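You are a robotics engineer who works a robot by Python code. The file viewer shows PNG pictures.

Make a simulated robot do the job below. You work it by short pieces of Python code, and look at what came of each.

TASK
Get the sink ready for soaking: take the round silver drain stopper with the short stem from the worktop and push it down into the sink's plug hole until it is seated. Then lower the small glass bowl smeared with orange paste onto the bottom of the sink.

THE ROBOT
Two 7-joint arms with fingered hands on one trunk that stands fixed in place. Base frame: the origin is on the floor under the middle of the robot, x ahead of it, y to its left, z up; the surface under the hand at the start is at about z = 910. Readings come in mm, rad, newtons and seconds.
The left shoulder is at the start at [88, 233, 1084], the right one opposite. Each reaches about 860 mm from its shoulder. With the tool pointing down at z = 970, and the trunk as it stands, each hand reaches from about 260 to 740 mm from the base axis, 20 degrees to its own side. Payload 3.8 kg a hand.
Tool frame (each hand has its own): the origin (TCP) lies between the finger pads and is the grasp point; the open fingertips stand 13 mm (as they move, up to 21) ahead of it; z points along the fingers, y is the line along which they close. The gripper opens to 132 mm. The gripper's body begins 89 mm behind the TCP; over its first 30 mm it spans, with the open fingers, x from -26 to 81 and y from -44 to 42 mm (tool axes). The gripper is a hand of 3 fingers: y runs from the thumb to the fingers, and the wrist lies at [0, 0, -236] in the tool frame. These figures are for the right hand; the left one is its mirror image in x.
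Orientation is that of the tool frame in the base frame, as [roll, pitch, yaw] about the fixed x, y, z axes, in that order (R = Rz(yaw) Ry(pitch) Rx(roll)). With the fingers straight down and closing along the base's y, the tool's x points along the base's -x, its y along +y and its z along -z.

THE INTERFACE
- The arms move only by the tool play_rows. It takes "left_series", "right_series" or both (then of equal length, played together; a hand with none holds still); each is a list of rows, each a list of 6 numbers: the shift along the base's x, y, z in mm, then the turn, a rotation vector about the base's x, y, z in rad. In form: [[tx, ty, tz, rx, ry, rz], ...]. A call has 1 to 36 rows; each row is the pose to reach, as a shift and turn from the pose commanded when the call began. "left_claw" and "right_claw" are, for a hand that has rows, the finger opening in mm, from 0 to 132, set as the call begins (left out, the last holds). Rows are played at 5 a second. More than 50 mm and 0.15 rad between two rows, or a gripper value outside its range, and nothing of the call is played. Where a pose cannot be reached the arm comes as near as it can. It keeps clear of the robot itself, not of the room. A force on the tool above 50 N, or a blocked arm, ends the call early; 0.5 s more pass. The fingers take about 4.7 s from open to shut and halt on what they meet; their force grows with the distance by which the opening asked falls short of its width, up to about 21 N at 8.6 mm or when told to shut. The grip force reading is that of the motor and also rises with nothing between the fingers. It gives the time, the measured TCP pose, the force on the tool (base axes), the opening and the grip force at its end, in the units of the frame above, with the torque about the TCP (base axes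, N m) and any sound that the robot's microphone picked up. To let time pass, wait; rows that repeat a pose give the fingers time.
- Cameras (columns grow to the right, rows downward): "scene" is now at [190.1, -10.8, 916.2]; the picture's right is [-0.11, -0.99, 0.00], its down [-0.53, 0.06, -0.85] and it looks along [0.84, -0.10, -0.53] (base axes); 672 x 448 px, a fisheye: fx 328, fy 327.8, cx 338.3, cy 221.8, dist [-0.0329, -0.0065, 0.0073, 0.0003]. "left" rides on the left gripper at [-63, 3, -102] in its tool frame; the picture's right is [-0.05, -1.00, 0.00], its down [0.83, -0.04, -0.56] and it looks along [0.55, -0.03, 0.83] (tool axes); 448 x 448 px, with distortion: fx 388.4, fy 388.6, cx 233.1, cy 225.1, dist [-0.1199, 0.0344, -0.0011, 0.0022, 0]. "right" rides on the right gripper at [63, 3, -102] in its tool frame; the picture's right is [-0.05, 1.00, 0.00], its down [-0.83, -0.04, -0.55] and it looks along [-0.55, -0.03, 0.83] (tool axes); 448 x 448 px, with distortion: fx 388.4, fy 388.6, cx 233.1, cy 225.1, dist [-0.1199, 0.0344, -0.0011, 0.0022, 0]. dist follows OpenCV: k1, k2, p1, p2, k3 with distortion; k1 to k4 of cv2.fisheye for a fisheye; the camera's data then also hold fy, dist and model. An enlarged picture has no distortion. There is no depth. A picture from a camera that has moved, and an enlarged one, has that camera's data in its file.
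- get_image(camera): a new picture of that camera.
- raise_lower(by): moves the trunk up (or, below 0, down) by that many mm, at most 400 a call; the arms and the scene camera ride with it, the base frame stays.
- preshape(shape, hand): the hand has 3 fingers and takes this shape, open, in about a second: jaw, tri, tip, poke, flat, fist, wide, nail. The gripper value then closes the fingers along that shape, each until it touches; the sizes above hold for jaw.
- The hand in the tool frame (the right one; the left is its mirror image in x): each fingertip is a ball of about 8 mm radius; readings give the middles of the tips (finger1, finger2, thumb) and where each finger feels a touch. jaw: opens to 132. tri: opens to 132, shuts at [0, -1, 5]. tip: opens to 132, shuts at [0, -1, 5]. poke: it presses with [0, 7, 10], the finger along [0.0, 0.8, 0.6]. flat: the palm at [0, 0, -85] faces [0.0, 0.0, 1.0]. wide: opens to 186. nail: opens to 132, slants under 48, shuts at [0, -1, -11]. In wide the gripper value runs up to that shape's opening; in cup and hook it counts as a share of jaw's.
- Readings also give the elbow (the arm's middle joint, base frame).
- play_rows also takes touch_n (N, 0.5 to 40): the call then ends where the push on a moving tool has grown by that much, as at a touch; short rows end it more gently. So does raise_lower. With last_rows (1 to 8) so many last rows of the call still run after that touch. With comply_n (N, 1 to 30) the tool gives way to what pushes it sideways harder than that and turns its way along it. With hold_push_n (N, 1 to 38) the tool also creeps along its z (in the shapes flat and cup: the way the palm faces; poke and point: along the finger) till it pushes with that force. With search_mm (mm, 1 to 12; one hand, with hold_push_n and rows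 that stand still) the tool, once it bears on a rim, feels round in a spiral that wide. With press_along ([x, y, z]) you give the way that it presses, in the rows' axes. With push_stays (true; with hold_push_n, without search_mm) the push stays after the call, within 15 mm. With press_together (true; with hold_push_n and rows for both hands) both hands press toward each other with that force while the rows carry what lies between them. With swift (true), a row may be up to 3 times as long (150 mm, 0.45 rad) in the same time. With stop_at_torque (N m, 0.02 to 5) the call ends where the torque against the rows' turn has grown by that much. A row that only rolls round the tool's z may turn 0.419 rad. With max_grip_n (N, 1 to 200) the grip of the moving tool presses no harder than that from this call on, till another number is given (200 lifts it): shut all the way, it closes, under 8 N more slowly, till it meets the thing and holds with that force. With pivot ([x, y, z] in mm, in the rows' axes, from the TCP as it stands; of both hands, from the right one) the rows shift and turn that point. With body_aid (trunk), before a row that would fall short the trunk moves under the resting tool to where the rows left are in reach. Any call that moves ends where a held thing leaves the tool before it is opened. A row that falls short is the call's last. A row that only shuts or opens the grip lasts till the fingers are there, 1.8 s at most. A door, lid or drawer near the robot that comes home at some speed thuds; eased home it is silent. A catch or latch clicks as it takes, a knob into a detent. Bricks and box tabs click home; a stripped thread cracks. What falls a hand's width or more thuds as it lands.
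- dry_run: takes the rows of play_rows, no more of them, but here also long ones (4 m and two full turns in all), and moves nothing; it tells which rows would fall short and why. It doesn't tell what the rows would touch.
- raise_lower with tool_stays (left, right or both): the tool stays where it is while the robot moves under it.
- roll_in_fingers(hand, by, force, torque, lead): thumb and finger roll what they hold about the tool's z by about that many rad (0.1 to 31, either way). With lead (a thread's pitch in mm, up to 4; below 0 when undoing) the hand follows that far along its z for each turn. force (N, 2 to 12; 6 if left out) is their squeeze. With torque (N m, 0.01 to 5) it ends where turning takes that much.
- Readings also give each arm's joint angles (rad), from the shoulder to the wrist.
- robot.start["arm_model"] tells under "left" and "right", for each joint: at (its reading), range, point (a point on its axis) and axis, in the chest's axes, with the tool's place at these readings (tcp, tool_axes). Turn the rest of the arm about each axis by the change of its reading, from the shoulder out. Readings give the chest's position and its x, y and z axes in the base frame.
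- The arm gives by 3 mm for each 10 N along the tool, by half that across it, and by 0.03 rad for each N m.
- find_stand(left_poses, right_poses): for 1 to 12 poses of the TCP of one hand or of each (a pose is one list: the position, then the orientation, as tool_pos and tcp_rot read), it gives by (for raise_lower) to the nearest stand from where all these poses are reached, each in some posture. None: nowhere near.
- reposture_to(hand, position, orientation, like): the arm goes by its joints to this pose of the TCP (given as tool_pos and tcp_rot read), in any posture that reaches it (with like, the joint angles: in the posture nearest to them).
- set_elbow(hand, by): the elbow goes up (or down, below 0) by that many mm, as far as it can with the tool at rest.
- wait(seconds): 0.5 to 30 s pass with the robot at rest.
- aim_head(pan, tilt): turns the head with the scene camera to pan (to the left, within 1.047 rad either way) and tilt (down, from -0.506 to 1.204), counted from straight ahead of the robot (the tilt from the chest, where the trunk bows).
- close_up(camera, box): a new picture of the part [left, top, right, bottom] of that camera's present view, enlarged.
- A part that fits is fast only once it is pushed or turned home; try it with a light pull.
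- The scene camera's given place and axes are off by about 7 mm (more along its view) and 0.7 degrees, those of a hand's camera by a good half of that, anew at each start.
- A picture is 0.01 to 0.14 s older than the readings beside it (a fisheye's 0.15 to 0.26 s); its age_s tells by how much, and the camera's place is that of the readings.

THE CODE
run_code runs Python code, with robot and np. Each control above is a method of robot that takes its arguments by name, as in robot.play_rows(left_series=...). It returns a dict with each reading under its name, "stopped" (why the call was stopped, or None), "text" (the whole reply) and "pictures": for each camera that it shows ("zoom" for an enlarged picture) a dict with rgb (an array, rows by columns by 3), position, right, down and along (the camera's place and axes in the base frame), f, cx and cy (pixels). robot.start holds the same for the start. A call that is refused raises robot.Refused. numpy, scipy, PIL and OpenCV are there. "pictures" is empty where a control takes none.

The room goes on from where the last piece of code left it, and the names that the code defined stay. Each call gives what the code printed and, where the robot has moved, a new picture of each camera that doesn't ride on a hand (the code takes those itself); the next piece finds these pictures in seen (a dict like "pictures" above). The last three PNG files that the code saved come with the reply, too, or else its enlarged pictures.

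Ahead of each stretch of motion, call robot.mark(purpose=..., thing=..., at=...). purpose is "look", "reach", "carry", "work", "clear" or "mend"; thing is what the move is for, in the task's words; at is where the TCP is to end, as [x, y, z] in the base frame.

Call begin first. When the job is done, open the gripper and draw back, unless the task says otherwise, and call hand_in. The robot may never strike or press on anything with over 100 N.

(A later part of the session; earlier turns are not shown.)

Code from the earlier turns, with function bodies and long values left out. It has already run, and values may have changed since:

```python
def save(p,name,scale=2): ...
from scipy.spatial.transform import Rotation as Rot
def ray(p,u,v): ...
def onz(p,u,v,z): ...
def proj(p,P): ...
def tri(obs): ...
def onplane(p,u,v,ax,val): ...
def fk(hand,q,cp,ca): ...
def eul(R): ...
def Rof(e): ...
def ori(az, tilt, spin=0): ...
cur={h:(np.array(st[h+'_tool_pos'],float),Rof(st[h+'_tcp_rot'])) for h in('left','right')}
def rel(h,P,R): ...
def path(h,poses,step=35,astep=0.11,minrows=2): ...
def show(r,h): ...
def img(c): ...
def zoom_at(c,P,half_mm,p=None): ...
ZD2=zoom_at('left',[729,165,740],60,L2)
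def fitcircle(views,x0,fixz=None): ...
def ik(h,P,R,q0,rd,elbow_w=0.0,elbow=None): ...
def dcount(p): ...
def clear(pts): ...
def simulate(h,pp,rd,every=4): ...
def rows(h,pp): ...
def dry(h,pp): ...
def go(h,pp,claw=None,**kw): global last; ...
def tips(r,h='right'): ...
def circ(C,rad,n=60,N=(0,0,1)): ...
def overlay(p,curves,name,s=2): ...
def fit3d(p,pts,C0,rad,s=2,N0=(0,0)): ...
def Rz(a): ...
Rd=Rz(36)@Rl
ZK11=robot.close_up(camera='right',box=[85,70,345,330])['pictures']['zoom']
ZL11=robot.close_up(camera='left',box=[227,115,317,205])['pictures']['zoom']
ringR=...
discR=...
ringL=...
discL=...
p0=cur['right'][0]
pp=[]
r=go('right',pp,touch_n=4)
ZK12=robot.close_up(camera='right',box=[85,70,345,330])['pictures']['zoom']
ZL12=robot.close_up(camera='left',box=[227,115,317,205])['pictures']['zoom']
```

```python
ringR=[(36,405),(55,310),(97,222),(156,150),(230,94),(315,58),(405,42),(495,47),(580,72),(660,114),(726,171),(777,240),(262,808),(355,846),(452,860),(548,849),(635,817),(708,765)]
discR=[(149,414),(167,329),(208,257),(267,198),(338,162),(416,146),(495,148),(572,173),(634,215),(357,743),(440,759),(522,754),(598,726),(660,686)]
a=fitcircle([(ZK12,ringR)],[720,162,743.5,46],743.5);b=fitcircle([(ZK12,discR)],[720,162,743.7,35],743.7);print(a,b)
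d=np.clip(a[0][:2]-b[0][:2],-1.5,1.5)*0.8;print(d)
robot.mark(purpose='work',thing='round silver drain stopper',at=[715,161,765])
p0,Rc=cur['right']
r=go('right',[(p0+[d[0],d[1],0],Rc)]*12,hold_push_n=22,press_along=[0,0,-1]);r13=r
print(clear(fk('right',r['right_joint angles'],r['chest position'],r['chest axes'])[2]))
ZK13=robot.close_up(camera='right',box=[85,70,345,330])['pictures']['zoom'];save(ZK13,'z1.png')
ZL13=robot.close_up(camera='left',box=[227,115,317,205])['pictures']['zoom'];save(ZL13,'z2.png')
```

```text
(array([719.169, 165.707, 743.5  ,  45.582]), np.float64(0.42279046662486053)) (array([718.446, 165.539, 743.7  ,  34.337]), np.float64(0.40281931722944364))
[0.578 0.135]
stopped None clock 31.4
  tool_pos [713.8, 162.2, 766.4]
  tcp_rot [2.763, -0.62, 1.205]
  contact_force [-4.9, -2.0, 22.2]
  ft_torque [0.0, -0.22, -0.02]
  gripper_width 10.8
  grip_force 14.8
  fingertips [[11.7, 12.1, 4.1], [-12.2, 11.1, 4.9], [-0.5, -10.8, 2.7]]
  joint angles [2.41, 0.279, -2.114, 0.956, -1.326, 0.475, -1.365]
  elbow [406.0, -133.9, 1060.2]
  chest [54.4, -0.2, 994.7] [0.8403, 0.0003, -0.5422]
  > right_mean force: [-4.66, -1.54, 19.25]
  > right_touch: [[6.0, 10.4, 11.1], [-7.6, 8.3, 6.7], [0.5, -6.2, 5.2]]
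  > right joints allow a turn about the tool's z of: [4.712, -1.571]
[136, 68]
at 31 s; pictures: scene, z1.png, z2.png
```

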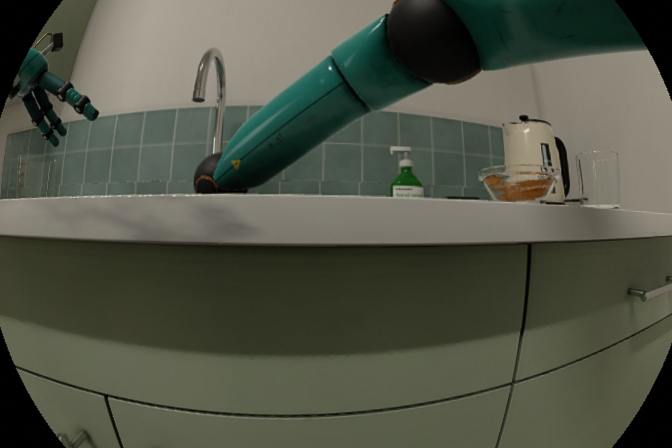

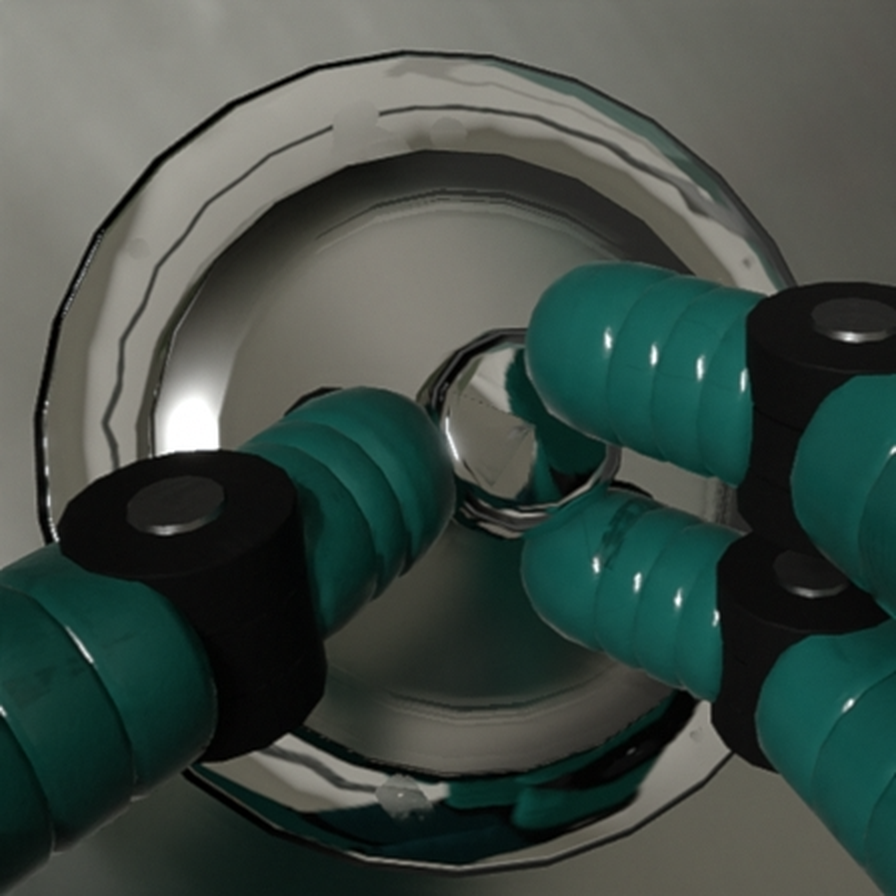

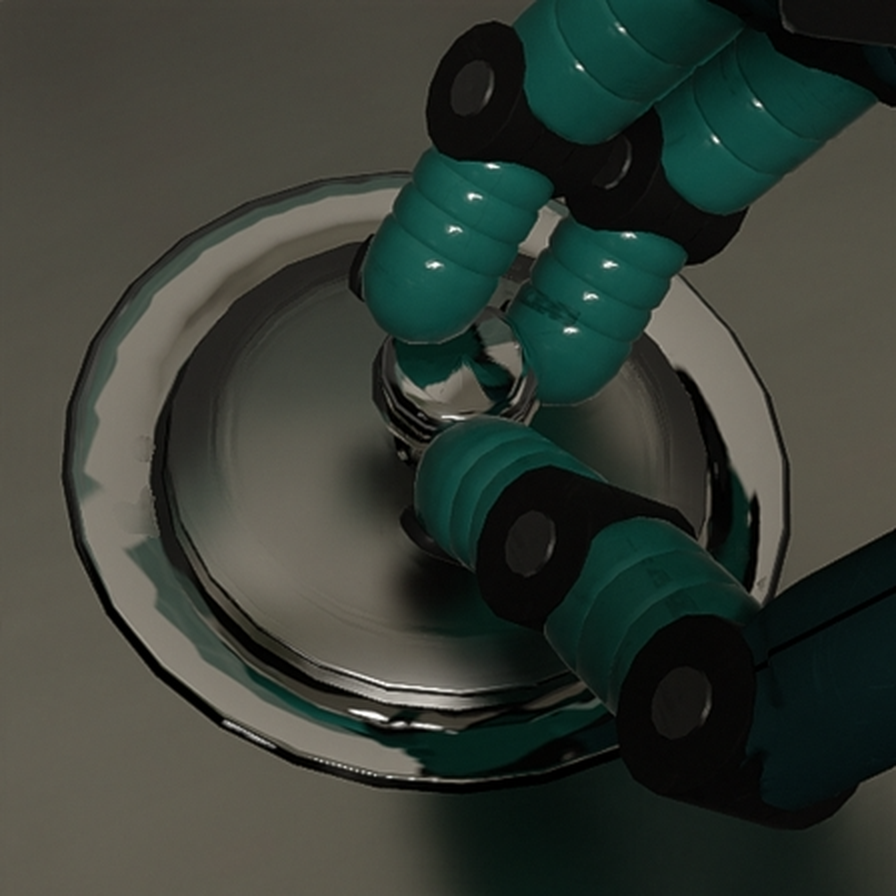

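```python
ringR=[(34,415),(52,318),(92,230),(152,158),(228,102),(313,66),(402,50),(495,55),(580,80),(660,122),(726,180),(778,250),(260,820),(353,858),(450,872),(548,861),(635,829),(710,775)]
discR=[(151,420),(169,334),(209,262),(268,203),(340,166),(419,150),(498,153),(575,177),(637,219),(357,752),(442,768),(525,763),(602,736),(668,690)]
ringL=[(62,468),(74,550),(122,633),(203,714),(306,770),(420,792),(530,784),(620,755),(790,465),(769,385),(728,322),(87,346),(141,272),(220,212),(320,178)]
discL=[(166,460),(177,528),(213,590),(268,642),(340,677),(420,692),(503,688),(578,663),(180,370),(215,313),(272,268),(345,243),(688,410),(706,478)]
for zr in (739,):
  a=fitcircle([(ZK13,ringR)],[720,162,zr,46],zr);al=fitcircle([(ZL13,ringL)],[720,162,zr,46],zr);print(a,al)
  for dz in (2,4,5,6,7,8):
    b=fitcircle([(ZK13,discR)],[720,162,zr,35],zr+dz);bl=fitcircle([(ZL13,discL)],[720,162,zr,35],zr+dz)
    print(dz,(b[0]-a[0])[:2],b[0][3],(bl[0]-al[0])[:2],bl[0][3],bl[1])
print('knob',onz(ZK13,531/2,425/2,739+28)[:2]-a[0][:2])
# the empty hole: height of the black ring and centre over the flange's outer edge
outer=[(114,470),(128,555),(205,665),(310,738),(480,776),(610,748),(720,676),(780,570),(790,480),(745,370),(665,280),(570,227),(430,196),(300,222),(180,298),(130,385)]
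black=[(227,455),(682,500),(440,285),(470,672),(285,333),(645,600),(290,607),(622,347),(245,385),(240,540),(360,656),(570,652),(668,420),(540,299),(350,298)]
o=fitcircle([(ZD2,outer)],[725,165,739,46],739);print(o)
for dz in (0,1,2,3): print(dz,fitcircle([(ZD2,black)],[725,165,739,31],739+dz)[0]-np.r_[o[0][:3],0])
for dz in (3,5,7): print(dz,onz(ZD2,456/2,459/2,739+dz)-o[0][:3])
ZL=robot.close_up(camera='left',box=[232,135,307,210])['pictures']['zoom'];save(ZL,'z1.png',3)
ZK=robot.close_up(camera='right',box=[85,70,345,330])['pictures']['zoom'];save(ZK,'z2.png')
```

```text
(array([721.081, 166.07 , 739.   ,  47.344]), np.float64(0.3270419065677501)) (array([725.84 , 165.946, 739.   ,  45.945]), np.float64(0.3512269971636144))
2 [-0.756 -0.186] 35.32481039958056 [ 0.138 -0.377] 33.84551228533326 0.6031946810427087
4 [-1.327 -0.127] 34.82339363958997 [-0.887  0.546] 33.67522039955026 0.6001597394294009
5 [-1.612 -0.098] 34.57268526485666 [-1.4    1.007] 33.59007445655315 0.5986422687830526
6 [-1.898 -0.069] 34.321976887290546 [-1.912  1.469] 33.504928513696896 0.597124797909963
7 [-2.183 -0.039] 34.07126850971295 [-2.424  1.93 ] 33.419782570656494 0.5956073273339371
8 [-2.469 -0.01 ] 33.82056013214871 [-2.937  2.392] 33.334636627368184 0.5940898573162272
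knob [-1.935 -0.432]
(array([726.889, 165.943, 739.   ,  45.481]), np.float64(0.6389030545602168))
0 [ 0.198 -0.573  0.    31.128]
1 [-0.308 -0.112  1.    31.05 ]
2 [-0.814  0.35   2.    30.972]
3 [-1.32   0.812  3.    30.894]
3 [ 0.363 -0.478  3.   ]
5 [-0.657  0.452  5.   ]
7 [-1.678  1.382  7.   ]
at 31 s; pictures: z1.png, z2.png
```

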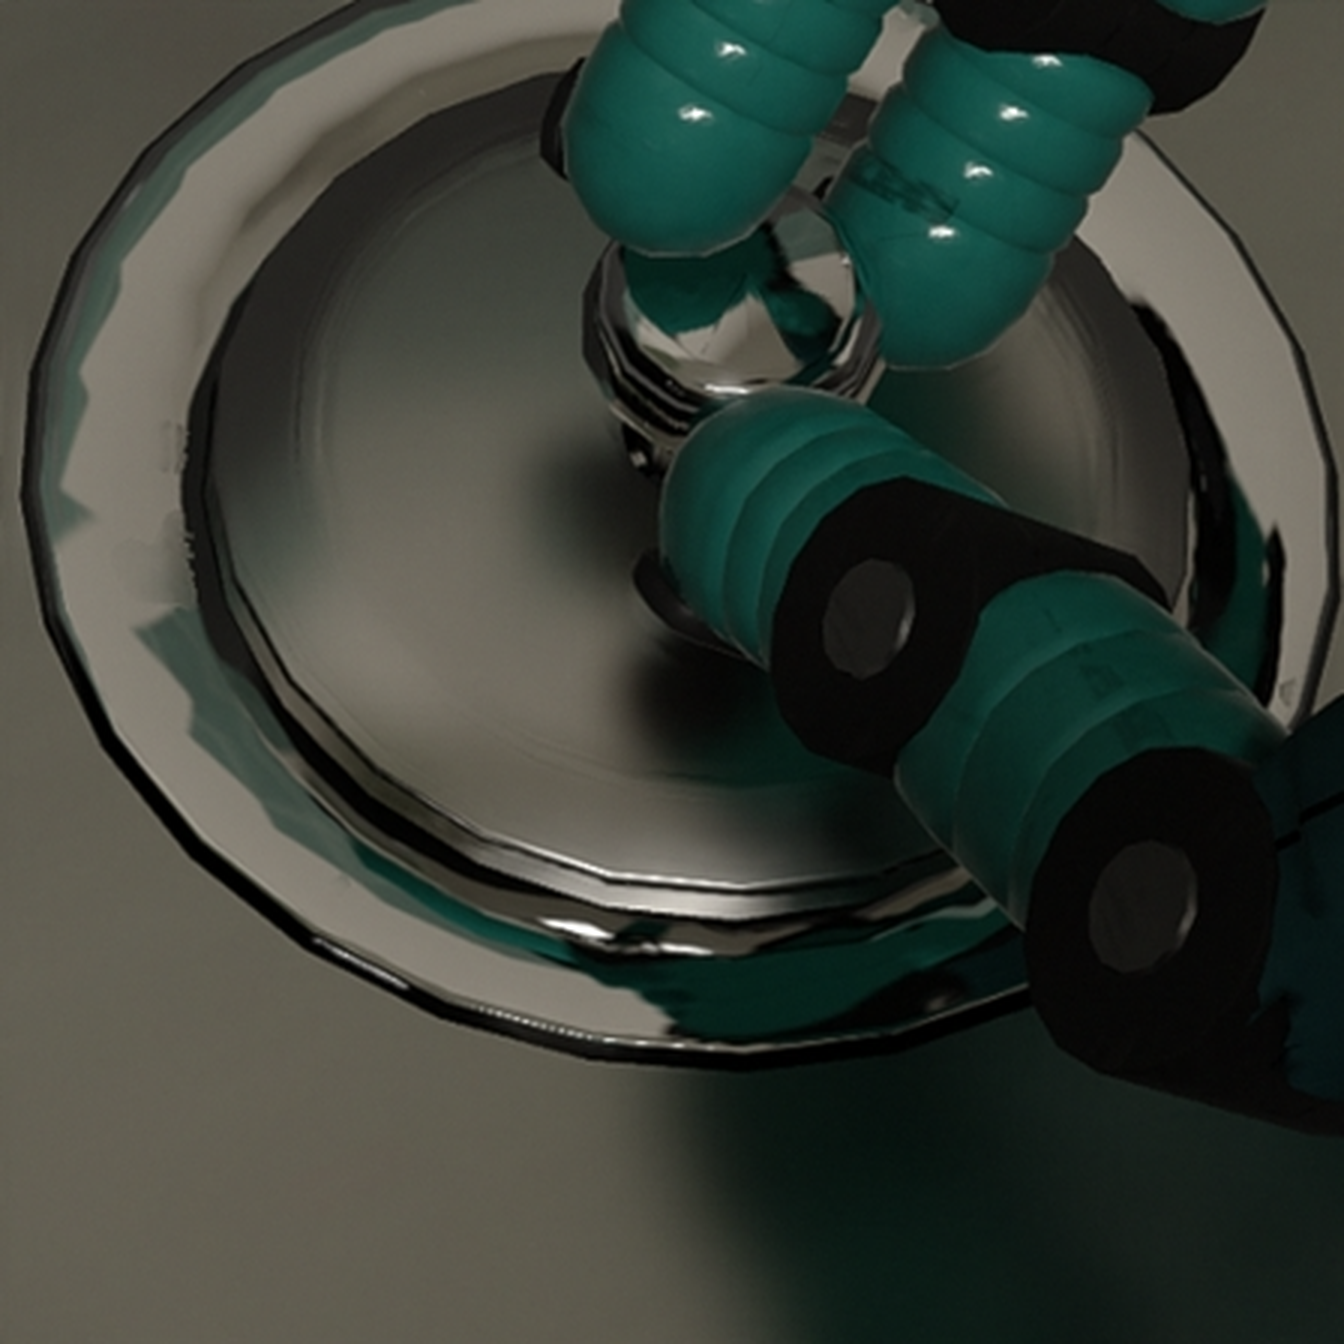

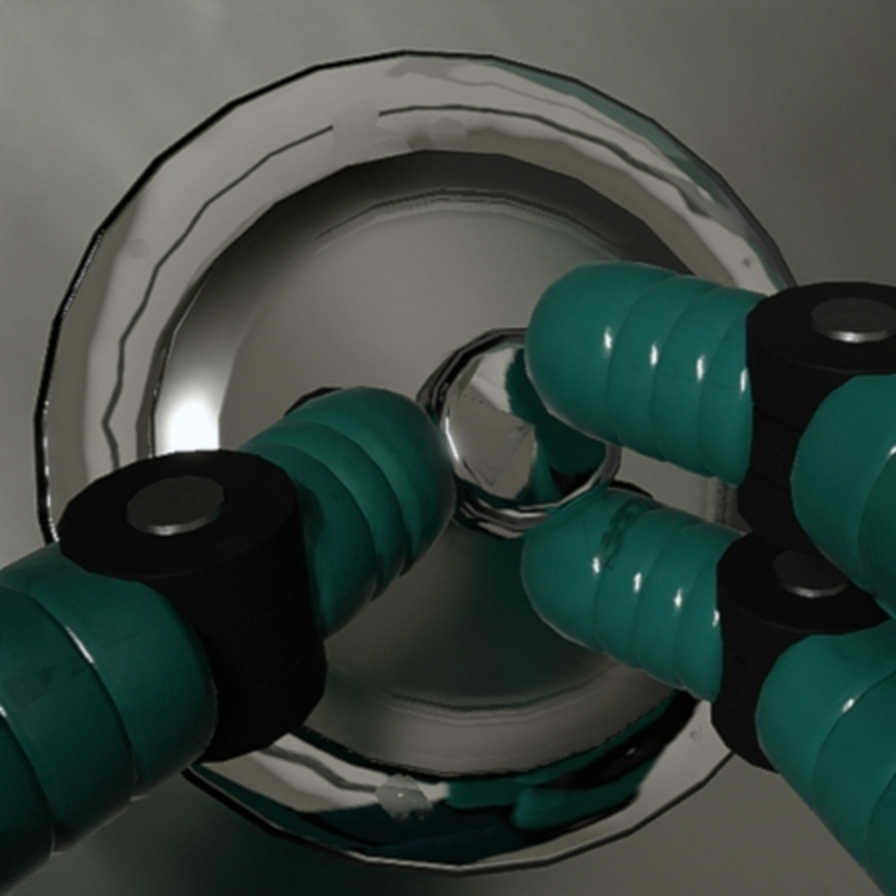

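```python
robot.mark(purpose='work',thing='round silver drain stopper',at=[714,162,768])
r=robot.wait(seconds=0.5);last=r;show(r,'right');print([l for l in r['text'].split('\n') if 'mean' in l or 'sound' in l or 'touch' in l])
print(r13['text'])
```

```text
stopped None clock 31.9
  tool_pos [713.8, 162.2, 766.4]
  tcp_rot [2.763, -0.62, 1.205]
  contact_force [-4.7, -0.7, 20.8]
  ft_torque [0.02, -0.18, -0.04]
  gripper_width 10.7
  grip_force 14.8
  fingertips [[11.7, 12.1, 4.1], [-12.2, 11.1, 4.9], [-0.5, -10.8, 2.7]]
  joint angles [2.41, 0.279, -2.114, 0.956, -1.326, 0.475, -1.365]
  elbow [406.0, -133.9, 1060.2]
  chest [54.4, -0.2, 994.7] [0.8403, 0.0003, -0.5422]
['left_mean force: [-0.2, -0.09, -0.03]', 'right_mean force: [-4.89, -2.26, 20.99]', 'right_touch: [[7.2, 10.7, 10.6], [-7.7, 8.1, 7.0], [0.4, -6.1, 4.8]]']
clock: 31.4
left_tool_pos: [566.3, 320.2, 1030.4]
left_tcp_rot: [-3.139, 1.014, 2.62]
left_contact_force: [-0.5, 0.7, 1.0]
left_mean force: [0.12, -0.2, 0.08]
left_ft_torque: [0.03, -0.04, -0.02]
left_gripper_width: 131.9
left_grip_force: 0.0
left_shape: jaw
left_fingertips: [[-11.9, 74.5, 4.5], [11.7, 74.5, 4.8], [0.0, -75.1, 3.5]]
left_joint angles: [1.401, 2.121, -0.6, 1.993, -0.99, 0.618, -1.676]
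left_elbow: [122.1, 530.2, 1124.8]
right_tool_pos: [713.8, 162.2, 766.4]
right_tcp_rot: [2.763, -0.62, 1.205]
right_contact_force: [-4.9, -2.0, 22.2]
right_mean force: [-4.66, -1.54, 19.25]
right_ft_torque: [0.0, -0.22, -0.02]
right_gripper_width: 10.8
right_grip_force: 14.8
right_shape: tip
right_fingertips: [[11.7, 12.1, 4.1], [-12.2, 11.1, 4.9], [-0.5, -10.8, 2.7]]
right_touch: [[6.0, 10.4, 11.1], [-7.6, 8.3, 6.7], [0.5, -6.2, 5.2]]
right_joint angles: [2.41, 0.279, -2.114, 0.956, -1.326, 0.475, -1.365]
right_elbow: [406.0, -133.9, 1060.2]
right joints allow a turn about the tool's z of: [4.712, -1.571]
trunk travel left (down, up): [-293.0, 189.0]
chest position: [54.4, -0.2, 994.7]
chest axes: [[0.8403, 0.0003, -0.5422], [0.0, 1.0, 0.0005], [0.5422, -0.0004, 0.8403]]
head pan, tilt: [-0.15, 0.0]
at 32 s; pictures: scene
```

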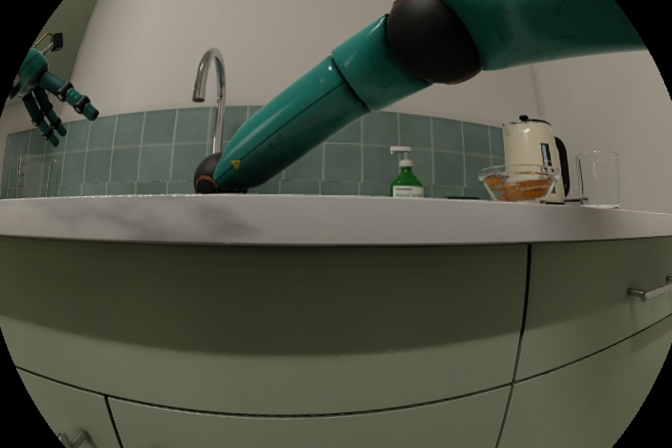

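```python
robot.mark(purpose='work',thing='round silver drain stopper',at=[714,162,765])
r=go('right',[cur['right']]*7,hold_push_n=32,press_along=[0,0,-1]);r14=r
ZL14=robot.close_up(camera='left',box=[227,115,317,205])['pictures']['zoom'];save(ZL14,'z1.png')
p0,Rc=cur['right']
r=go('right',[(p0+[0,0,z],Rc) for z in (3,6,8)])
ZL15=robot.close_up(camera='left',box=[227,115,317,205])['pictures']['zoom'];save(ZL15,'z2.png')
```

```text
stopped None clock 33.5
  tool_pos [714.3, 161.7, 764.8]
  tcp_rot [2.756, -0.624, 1.207]
  contact_force [-8.0, -3.7, 30.2]
  ft_torque [0.01, -0.29, -0.02]
  gripper_width 12.1
  grip_force 15.1
  fingertips [[12.0, 12.5, 4.0], [-12.5, 11.6, 4.2], [-0.3, -11.5, 2.4]]
  joint angles [2.41, 0.276, -2.124, 0.958, -1.34, 0.461, -1.347]
  elbow [407.5, -134.5, 1056.7]
  chest [54.0, -1.7, 994.9] [0.8409, 0.0005, -0.5412]
  > right_mean force: [-7.89, -3.46, 29.25]
  > right_touch: [[8.3, 10.5, 10.2], [-7.8, 8.8, 6.0], [0.3, -6.7, 5.3]]
  > right joints allow a turn about the tool's z of: [4.712, -1.571]
stopped None clock 34.3
  tool_pos [714.1, 161.7, 765.1]
  tcp_rot [2.763, -0.621, 1.206]
  contact_force [-5.7, -2.8, 21.8]
  ft_torque [-0.02, -0.22, -0.02]
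  gripper_width 12.0
  grip_force 15.0
  fingertips [[12.0, 12.5, 4.0], [-12.5, 11.6, 4.2], [-0.3, -11.5, 2.4]]
  joint angles [2.41, 0.278, -2.114, 0.956, -1.332, 0.475, -1.361]
  elbow [405.7, -133.3, 1059.6]
  chest [54.1, 0.9, 994.4] [0.8401, 0.0003, -0.5424]
  > right_touch: [[7.1, 11.1, 9.5], [-7.9, 9.4, 6.2], [-0.2, -4.5, 5.2]]
  > right joints allow a turn about the tool's z of: [4.712, -1.571]
at 34 s; pictures: scene, z1.png, z2.png
```

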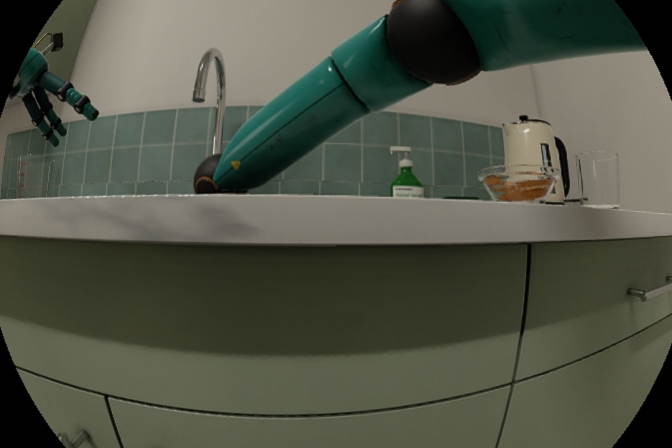

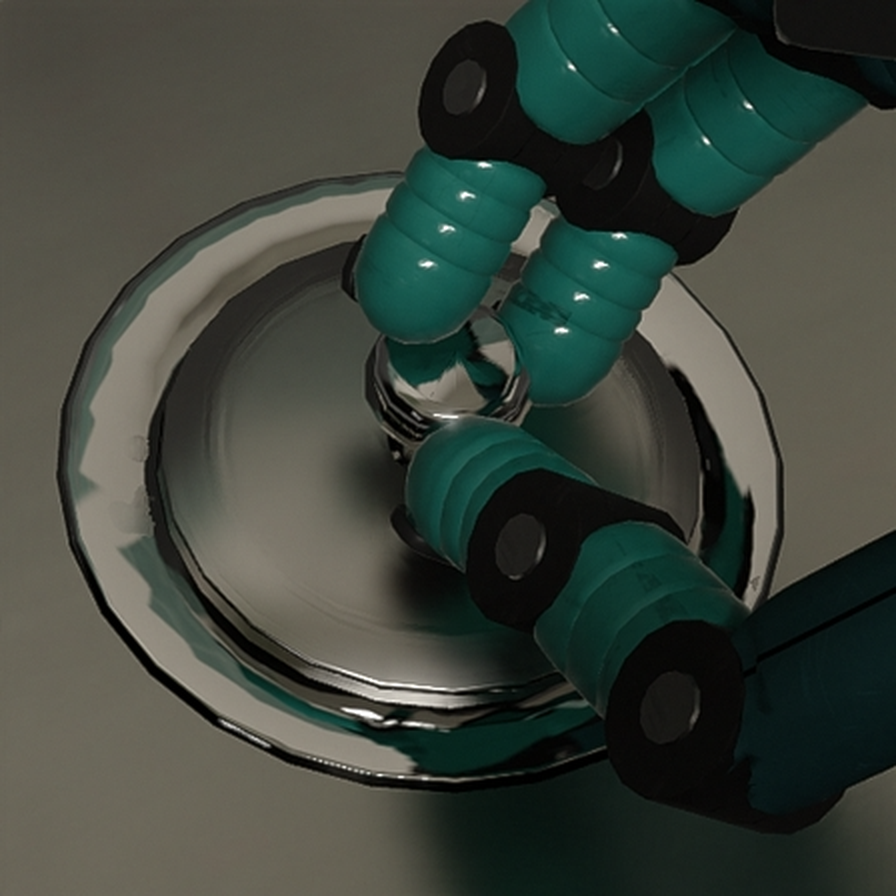

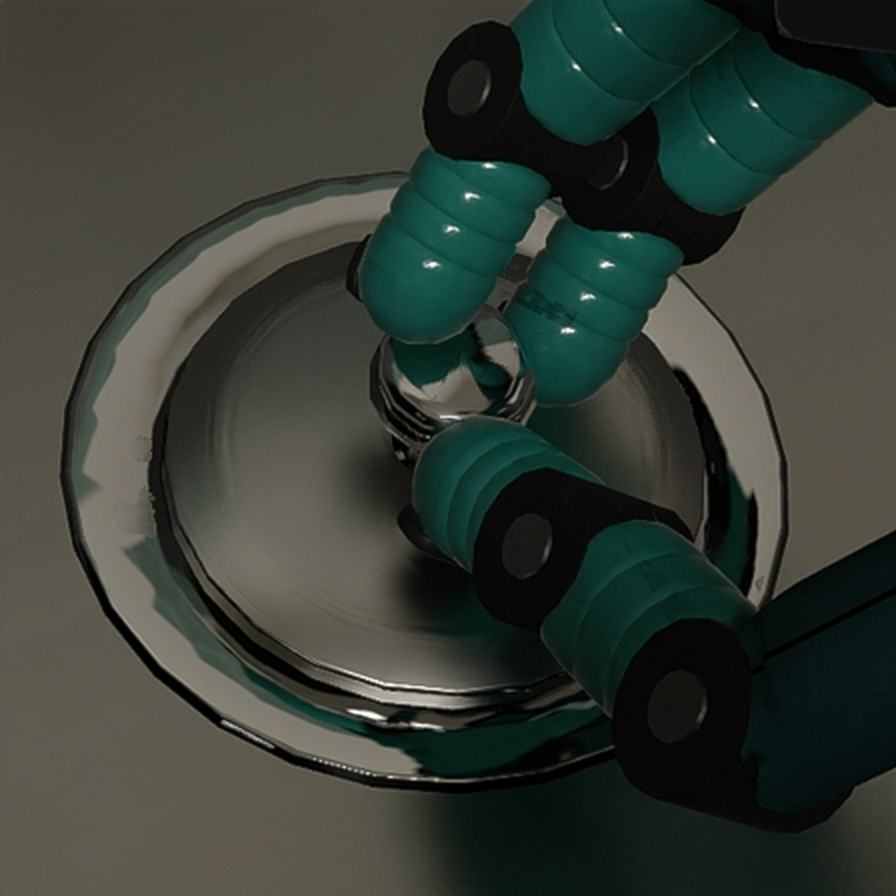

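```python
robot.mark(purpose='work',thing='round silver drain stopper',at=[714,162,768])
p0,Rc=cur['right']
r=go('right',[(p0+[0,0,z],Rc) for z in (6,12,17,20,22,23,23,23)]);r16=r
ZL16=robot.close_up(camera='left',box=[227,115,317,205])['pictures']['zoom'];save(ZL16,'z1.png')
ZK16=robot.close_up(camera='right',box=[85,70,345,330])['pictures']['zoom'];save(ZK16,'z2.png')
```

```text
stopped None clock 36.0
  tool_pos [714.2, 160.3, 774.0]
  tcp_rot [2.779, -0.601, 1.194]
  contact_force [-0.1, 0.2, -1.2]
  ft_torque [0.01, -0.01, 0.0]
  gripper_width 10.5
  grip_force 15.4
  fingertips [[11.4, 11.8, 5.2], [-12.0, 11.1, 4.5], [0.3, -11.0, 2.7]]
  joint angles [2.416, 0.29, -2.077, 0.949, -1.302, 0.524, -1.41]
  elbow [409.0, -136.6, 1060.4]
  chest [56.4, 1.2, 994.7] [0.839, 0.0, -0.5441]
  > right_mean force: [-0.12, 0.4, -0.26]
  > right_touch: [[6.7, 10.4, 13.5], [-7.1, 8.0, 6.7], [-0.4, -6.0, 5.7]]
  > right joints allow a turn about the tool's z of: [4.887, -1.571]
at 36 s; pictures: scene, z1.png, z2.png
```

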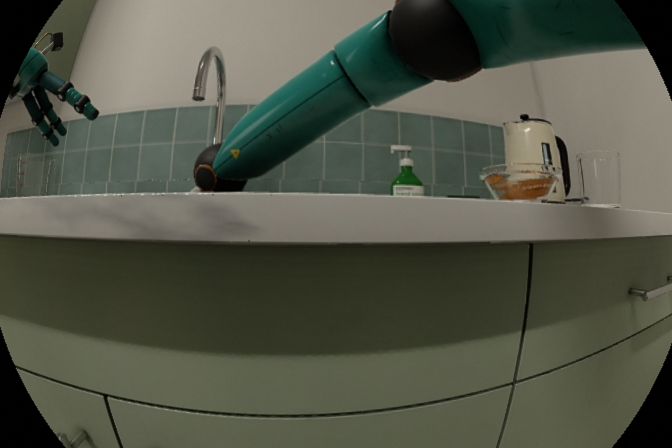

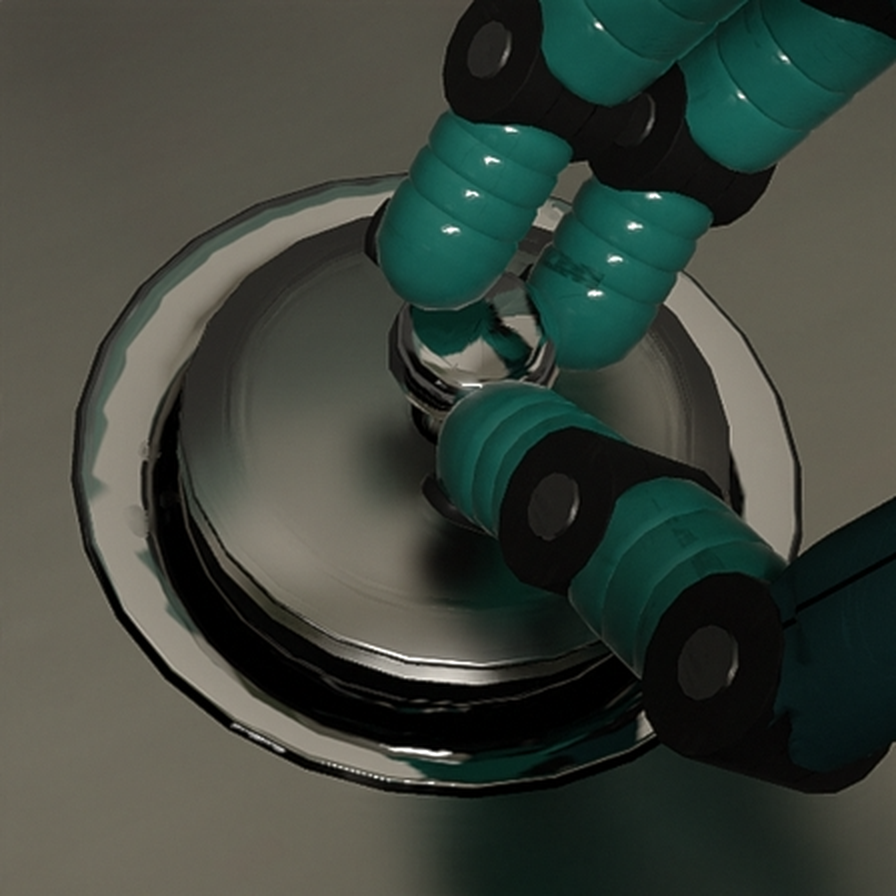

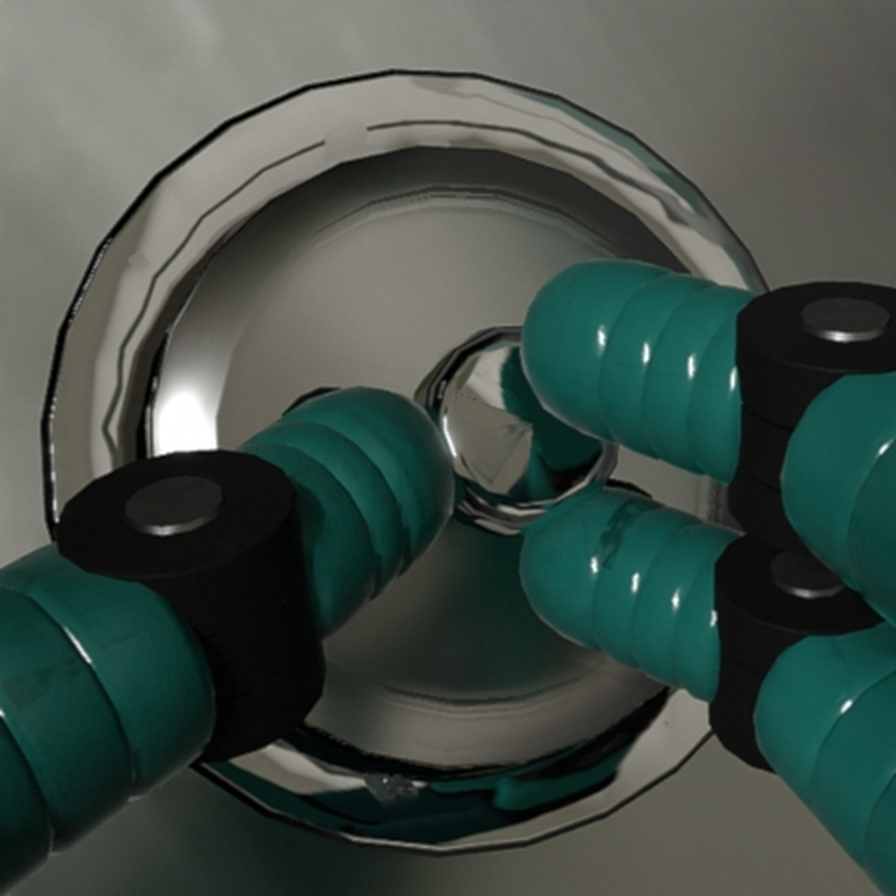

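```python
ringR=[(41,422),(58,328),(98,244),(155,173),(225,118),(307,84),(394,68),(480,73),(563,97),(640,137),(704,192),(753,258),(260,805),(348,842),(442,856),(536,845),(620,813),(692,762)]
discR=[(150,414),(168,329),(208,257),(267,199),(338,162),(416,146),(495,148),(572,173),(634,215),(357,745),(440,761),(522,756),(598,728),(660,688)]
a=fitcircle([(ZK16,ringR)],[720,162,741,46],741);b=fitcircle([(ZK16,discR)],[720,162,751,35],751);print(a,b)
d=a[0][:2]-b[0][:2];print(d,'knob',onz(ZK16,530/2,423/2,774)[:2]-b[0][:2])
d=np.clip(d,-2.5,2.5)
p0,Rc=np.array(r16['right_tool_pos']),Rof(r16['right_tcp_rot']);cur['right']=(p0,Rc)
robot.mark(purpose='work',thing='round silver drain stopper',at=[float(p0[0]+d[0]),float(p0[1]+d[1]),766])
r=go('right',[(p0+[d[0]*f,d[1]*f,z],Rc) for f,z in ((.3,5),(.7,12),(1,16),(1,12),(1,5),(1,0),(1,-2.5))]);r17=r
ZL17=robot.close_up(camera='left',box=[227,115,317,205])['pictures']['zoom'];save(ZL17,'z1.png')
ZK17=robot.close_up(camera='right',box=[85,70,345,330])['pictures']['zoom'];save(ZK17,'z2.png')
```

```text
(array([719.438, 166.462, 741.   ,  46.452]), np.float64(0.6548991372275381)) (array([718.188, 166.689, 751.   ,  34.15 ]), np.float64(0.34845869145380703))
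[ 1.251 -0.228] knob [ 0.148 -0.503]
stopped None clock 37.7
  tool_pos [715.7, 160.4, 770.8]
  tcp_rot [2.779, -0.601, 1.194]
  contact_force [-0.1, -0.4, -0.5]
  ft_torque [0.02, 0.0, 0.03]
  gripper_width 10.5
  grip_force 14.9
  fingertips [[11.4, 11.8, 5.2], [-12.0, 11.1, 4.5], [0.3, -11.0, 2.7]]
  joint angles [2.405, 0.29, -2.07, 0.941, -1.307, 0.525, -1.417]
  elbow [407.4, -137.7, 1056.7]
  chest [56.5, 1.2, 994.7] [0.839, 0.0, -0.5441]
  > right_touch: [[6.7, 10.2, 13.2], [-6.9, 8.2, 6.5], [0.2, -6.1, 4.7]]
  > right joints allow a turn about the tool's z of: [4.887, -1.571]
at 38 s; pictures: scene, z1.png, z2.png
```

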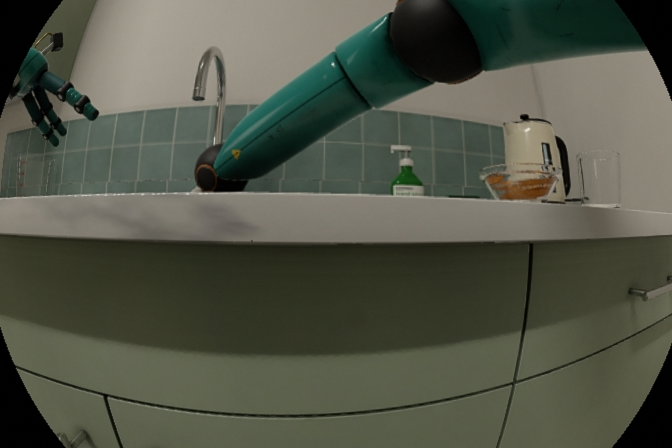

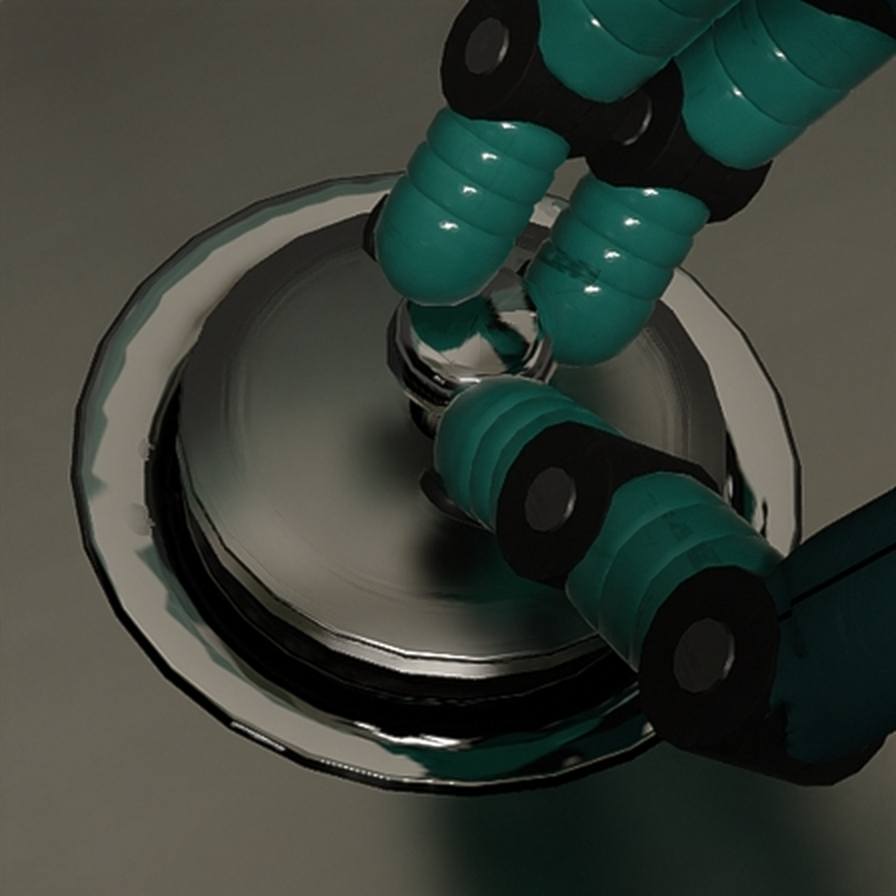

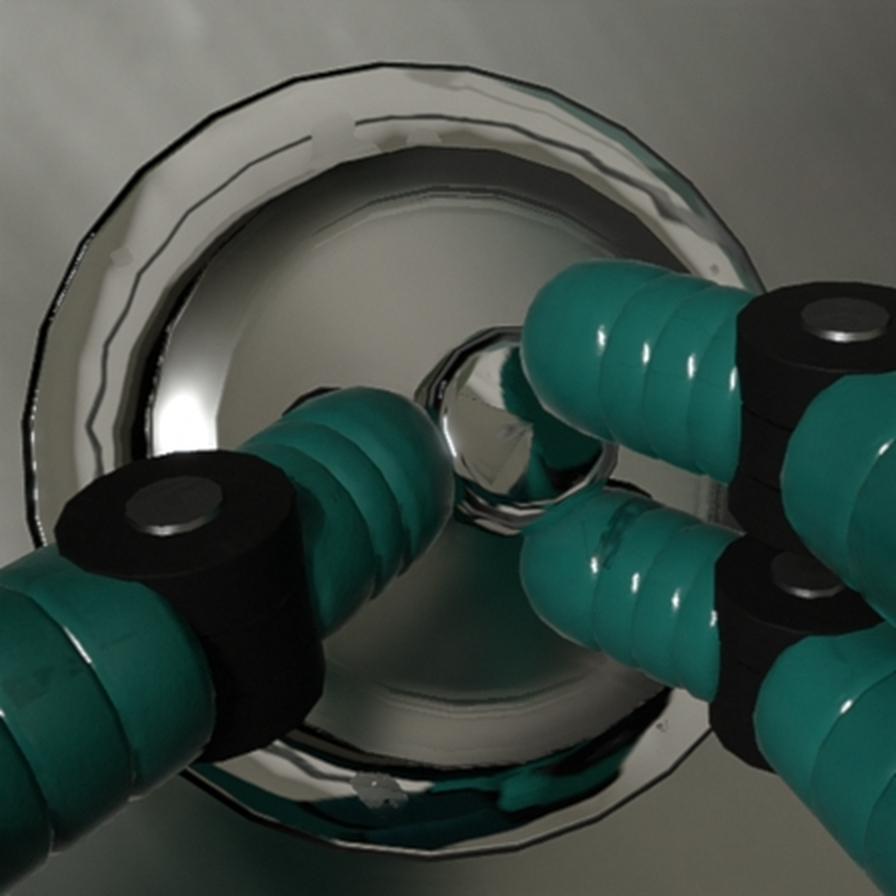

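```python
ringR=[(21,418),(39,324),(79,239),(137,168),(210,112),(293,78),(381,61),(468,66),(553,90),(630,131),(695,188),(745,255),(245,807),(335,845),(430,859),(525,848),(610,816),(684,764)]
a=fitcircle([(ZK17,ringR)],[720,162,741,46],741)
ringL=[(70,470),(84,552),(132,637),(212,717),(316,773),(430,796),(540,788),(635,758),(802,468),(781,387),(740,324),(95,348),(149,274),(229,212),(330,178)]
discL=[(179,425),(191,494),(227,556),(284,609),(357,645),(438,660),(522,655),(598,630),(190,340),(226,281),(286,233),(355,209),(711,372),(727,440)]
al=fitcircle([(ZL17,ringL)],[720,162,741,46],741);print(a,al)
for dz in (6,7,8,9):
    b=fitcircle([(ZK17,discR)],[720,162,741,35],741+dz);bl=fitcircle([(ZL17,discL)],[720,162,741,35],741+dz)
    print(dz,(b[0]-a[0])[:2],b[0][3],(bl[0]-al[0])[:2],bl[0][3],bl[1])
```

```text
(array([719.991, 165.818, 741.   ,  46.037]), np.float64(0.7733642570667385)) (array([727.412, 166.015, 741.   ,  45.852]), np.float64(0.30286095565388393))
6 [ 0.898 -0.906] 34.448754460829974 [ 2.254 -2.039] 33.91440512614172 0.5025278372718986
7 [ 0.635 -0.87 ] 34.20127777645582 [ 1.731 -1.563] 33.82742281021717 0.5012389729345728
8 [ 0.372 -0.834] 33.953801092108506 [ 1.209 -1.088] 33.74044049411921 0.49995010890501135
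9 [ 0.109 -0.798] 33.70632441188885 [ 0.686 -0.612] 33.65345817802345 0.49866124488307406
at 38 s; pictures: none, as the robot has not moved
```

```python
p0,Rc=cur['right']
robot.mark(purpose='work',thing='round silver drain stopper',at=[715,161,766])
r=go('right',[(p0+[-0.1,0.5,0],Rc)]*12,hold_push_n=26,press_along=[0,0,-1]);r18=r
ZL18=robot.close_up(camera='left',box=[227,115,317,205])['pictures']['zoom'];save(ZL18,'z1.png')
r=go('right',[cur['right']]*9,hold_push_n=1,press_along=[0,0,-1]);r19=r
ZL19=robot.close_up(camera='left',box=[227,115,317,205])['pictures']['zoom'];save(ZL19,'z2.png')
ZK19=robot.close_up(camera='right',box=[85,70,345,330])['pictures']['zoom'];save(ZK19,'z3.png')
```

```text
stopped None clock 40.3
  tool_pos [715.9, 163.5, 765.6]
  tcp_rot [2.756, -0.624, 1.21]
  contact_force [-6.0, -2.9, 26.9]
  ft_torque [-0.01, -0.23, -0.01]
  gripper_width 11.5
  grip_force 14.8
  fingertips [[12.6, 13.0, 4.4], [-11.9, 10.5, 4.4], [-0.1, -11.0, 1.9]]
  joint angles [2.398, 0.278, -2.098, 0.944, -1.349, 0.48, -1.363]
  elbow [406.8, -133.3, 1057.6]
  chest [52.9, -0.9, 994.9] [0.8405, 0.0003, -0.5418]
  > right_mean force: [-4.59, -1.66, 21.01]
  > right_touch: [[6.9, 10.9, 9.8], [-7.7, 8.2, 6.0], [-0.3, -6.2, 4.8]]
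  > right joints allow a turn about the tool's z of: [4.712, -1.571]
stopped None clock 42.3
  tool_pos [716.0, 160.1, 767.9]
  tcp_rot [2.778, -0.603, 1.195]
  contact_force [0.9, 0.1, 0.2]
  ft_torque [0.01, -0.04, 0.0]
  gripper_width 10.5
  grip_force 15.1
  fingertips [[12.7, 11.7, 5.0], [-11.6, 10.5, 4.7], [0.3, -11.2, 2.9]]
  joint angles [2.398, 0.286, -2.068, 0.937, -1.321, 0.524, -1.41]
  elbow [407.2, -136.7, 1052.4]
  chest [56.8, 1.1, 994.6] [0.8391, 0.0, -0.544]
  > right_mean force: [-0.62, 0.27, 5.67]
  > right_touch: [[6.5, 10.2, 12.1], [-6.4, 7.9, 7.2], [-0.1, -6.6, 5.0]]
  > right joints allow a turn about the tool's z of: [4.887, -1.571]
at 42 s; pictures: scene, z1.png, z2.png, z3.png
```

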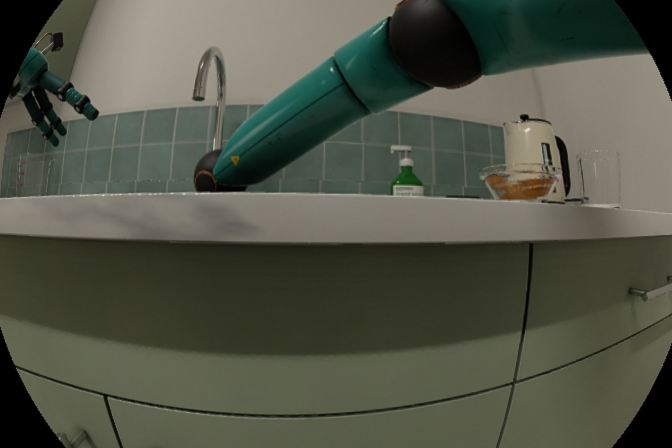

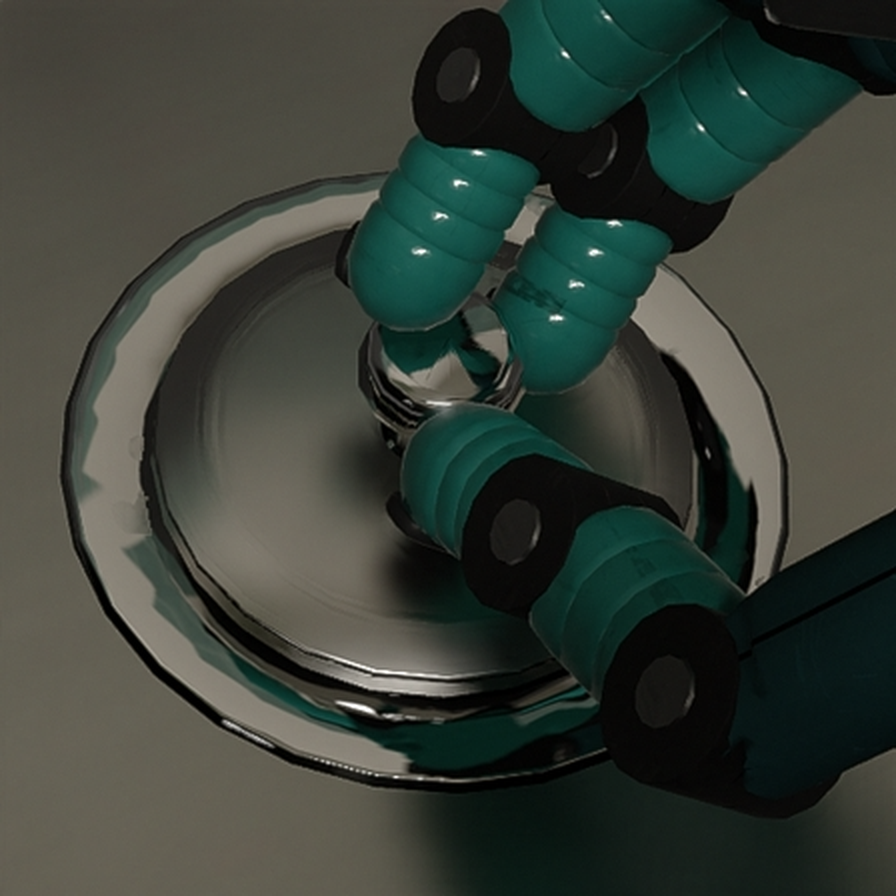

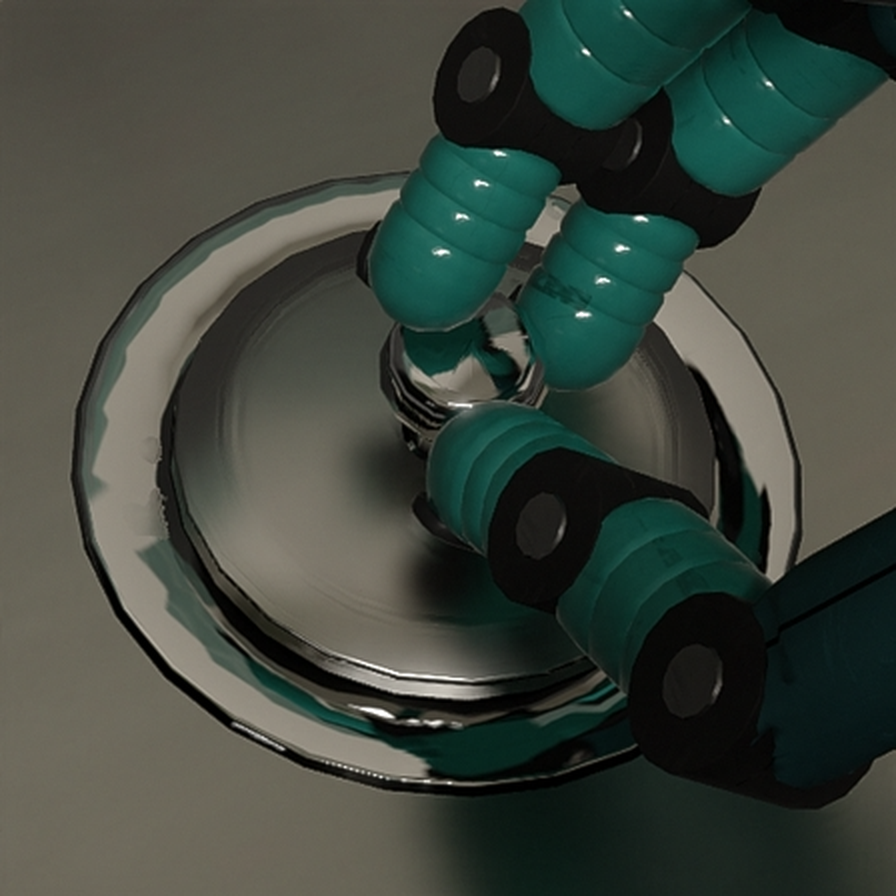

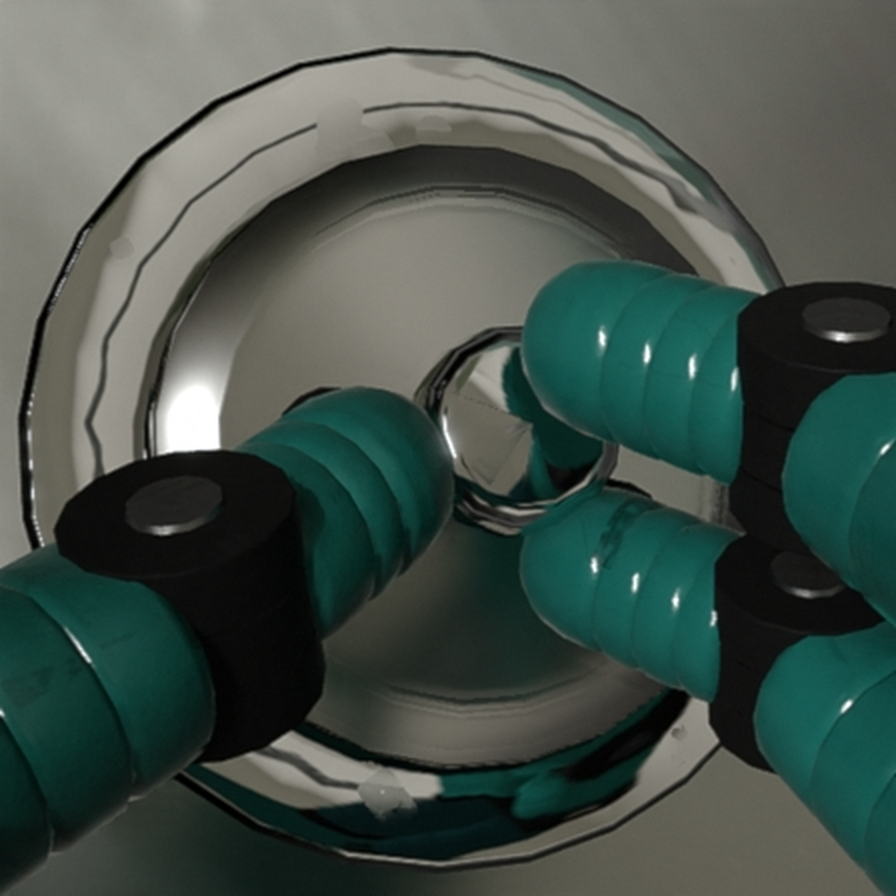

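```python
p0,Rc=cur['right']
robot.mark(purpose='work',thing='round silver drain stopper',at=[716,160,770])
r=go('right',[(p0+[0,0,z],Rc) for z in (1,2,2,2,2)]);r20=r
ZL20=robot.close_up(camera='left',box=[227,115,317,205])['pictures']['zoom'];save(ZL20,'z1.png')
ZK20=robot.close_up(camera='right',box=[85,70,345,330])['pictures']['zoom'];save(ZK20,'z2.png')
```

```text
stopped None clock 43.4
  tool_pos [714.9, 160.2, 768.0]
  tcp_rot [2.781, -0.602, 1.193]
  contact_force [-0.3, 0.2, -0.6]
  ft_torque [0.02, 0.01, -0.02]
  gripper_width 10.3
  grip_force 14.9
  fingertips [[12.7, 11.7, 5.0], [-11.6, 10.5, 4.7], [0.3, -11.2, 2.9]]
  joint angles [2.398, 0.286, -2.065, 0.937, -1.319, 0.527, -1.414]
  elbow [409.5, -137.3, 1054.9]
  chest [56.9, 1.1, 994.6] [0.8391, 0.0, -0.544]
  > right_mean force: [0.3, -0.04, -0.37]
  > right_touch: [[7.1, 9.9, 13.4], [-6.9, 8.6, 7.5], [0.1, -6.1, 5.3]]
  > right joints allow a turn about the tool's z of: [4.887, -1.571]
at 43 s; pictures: scene, z1.png, z2.png
```

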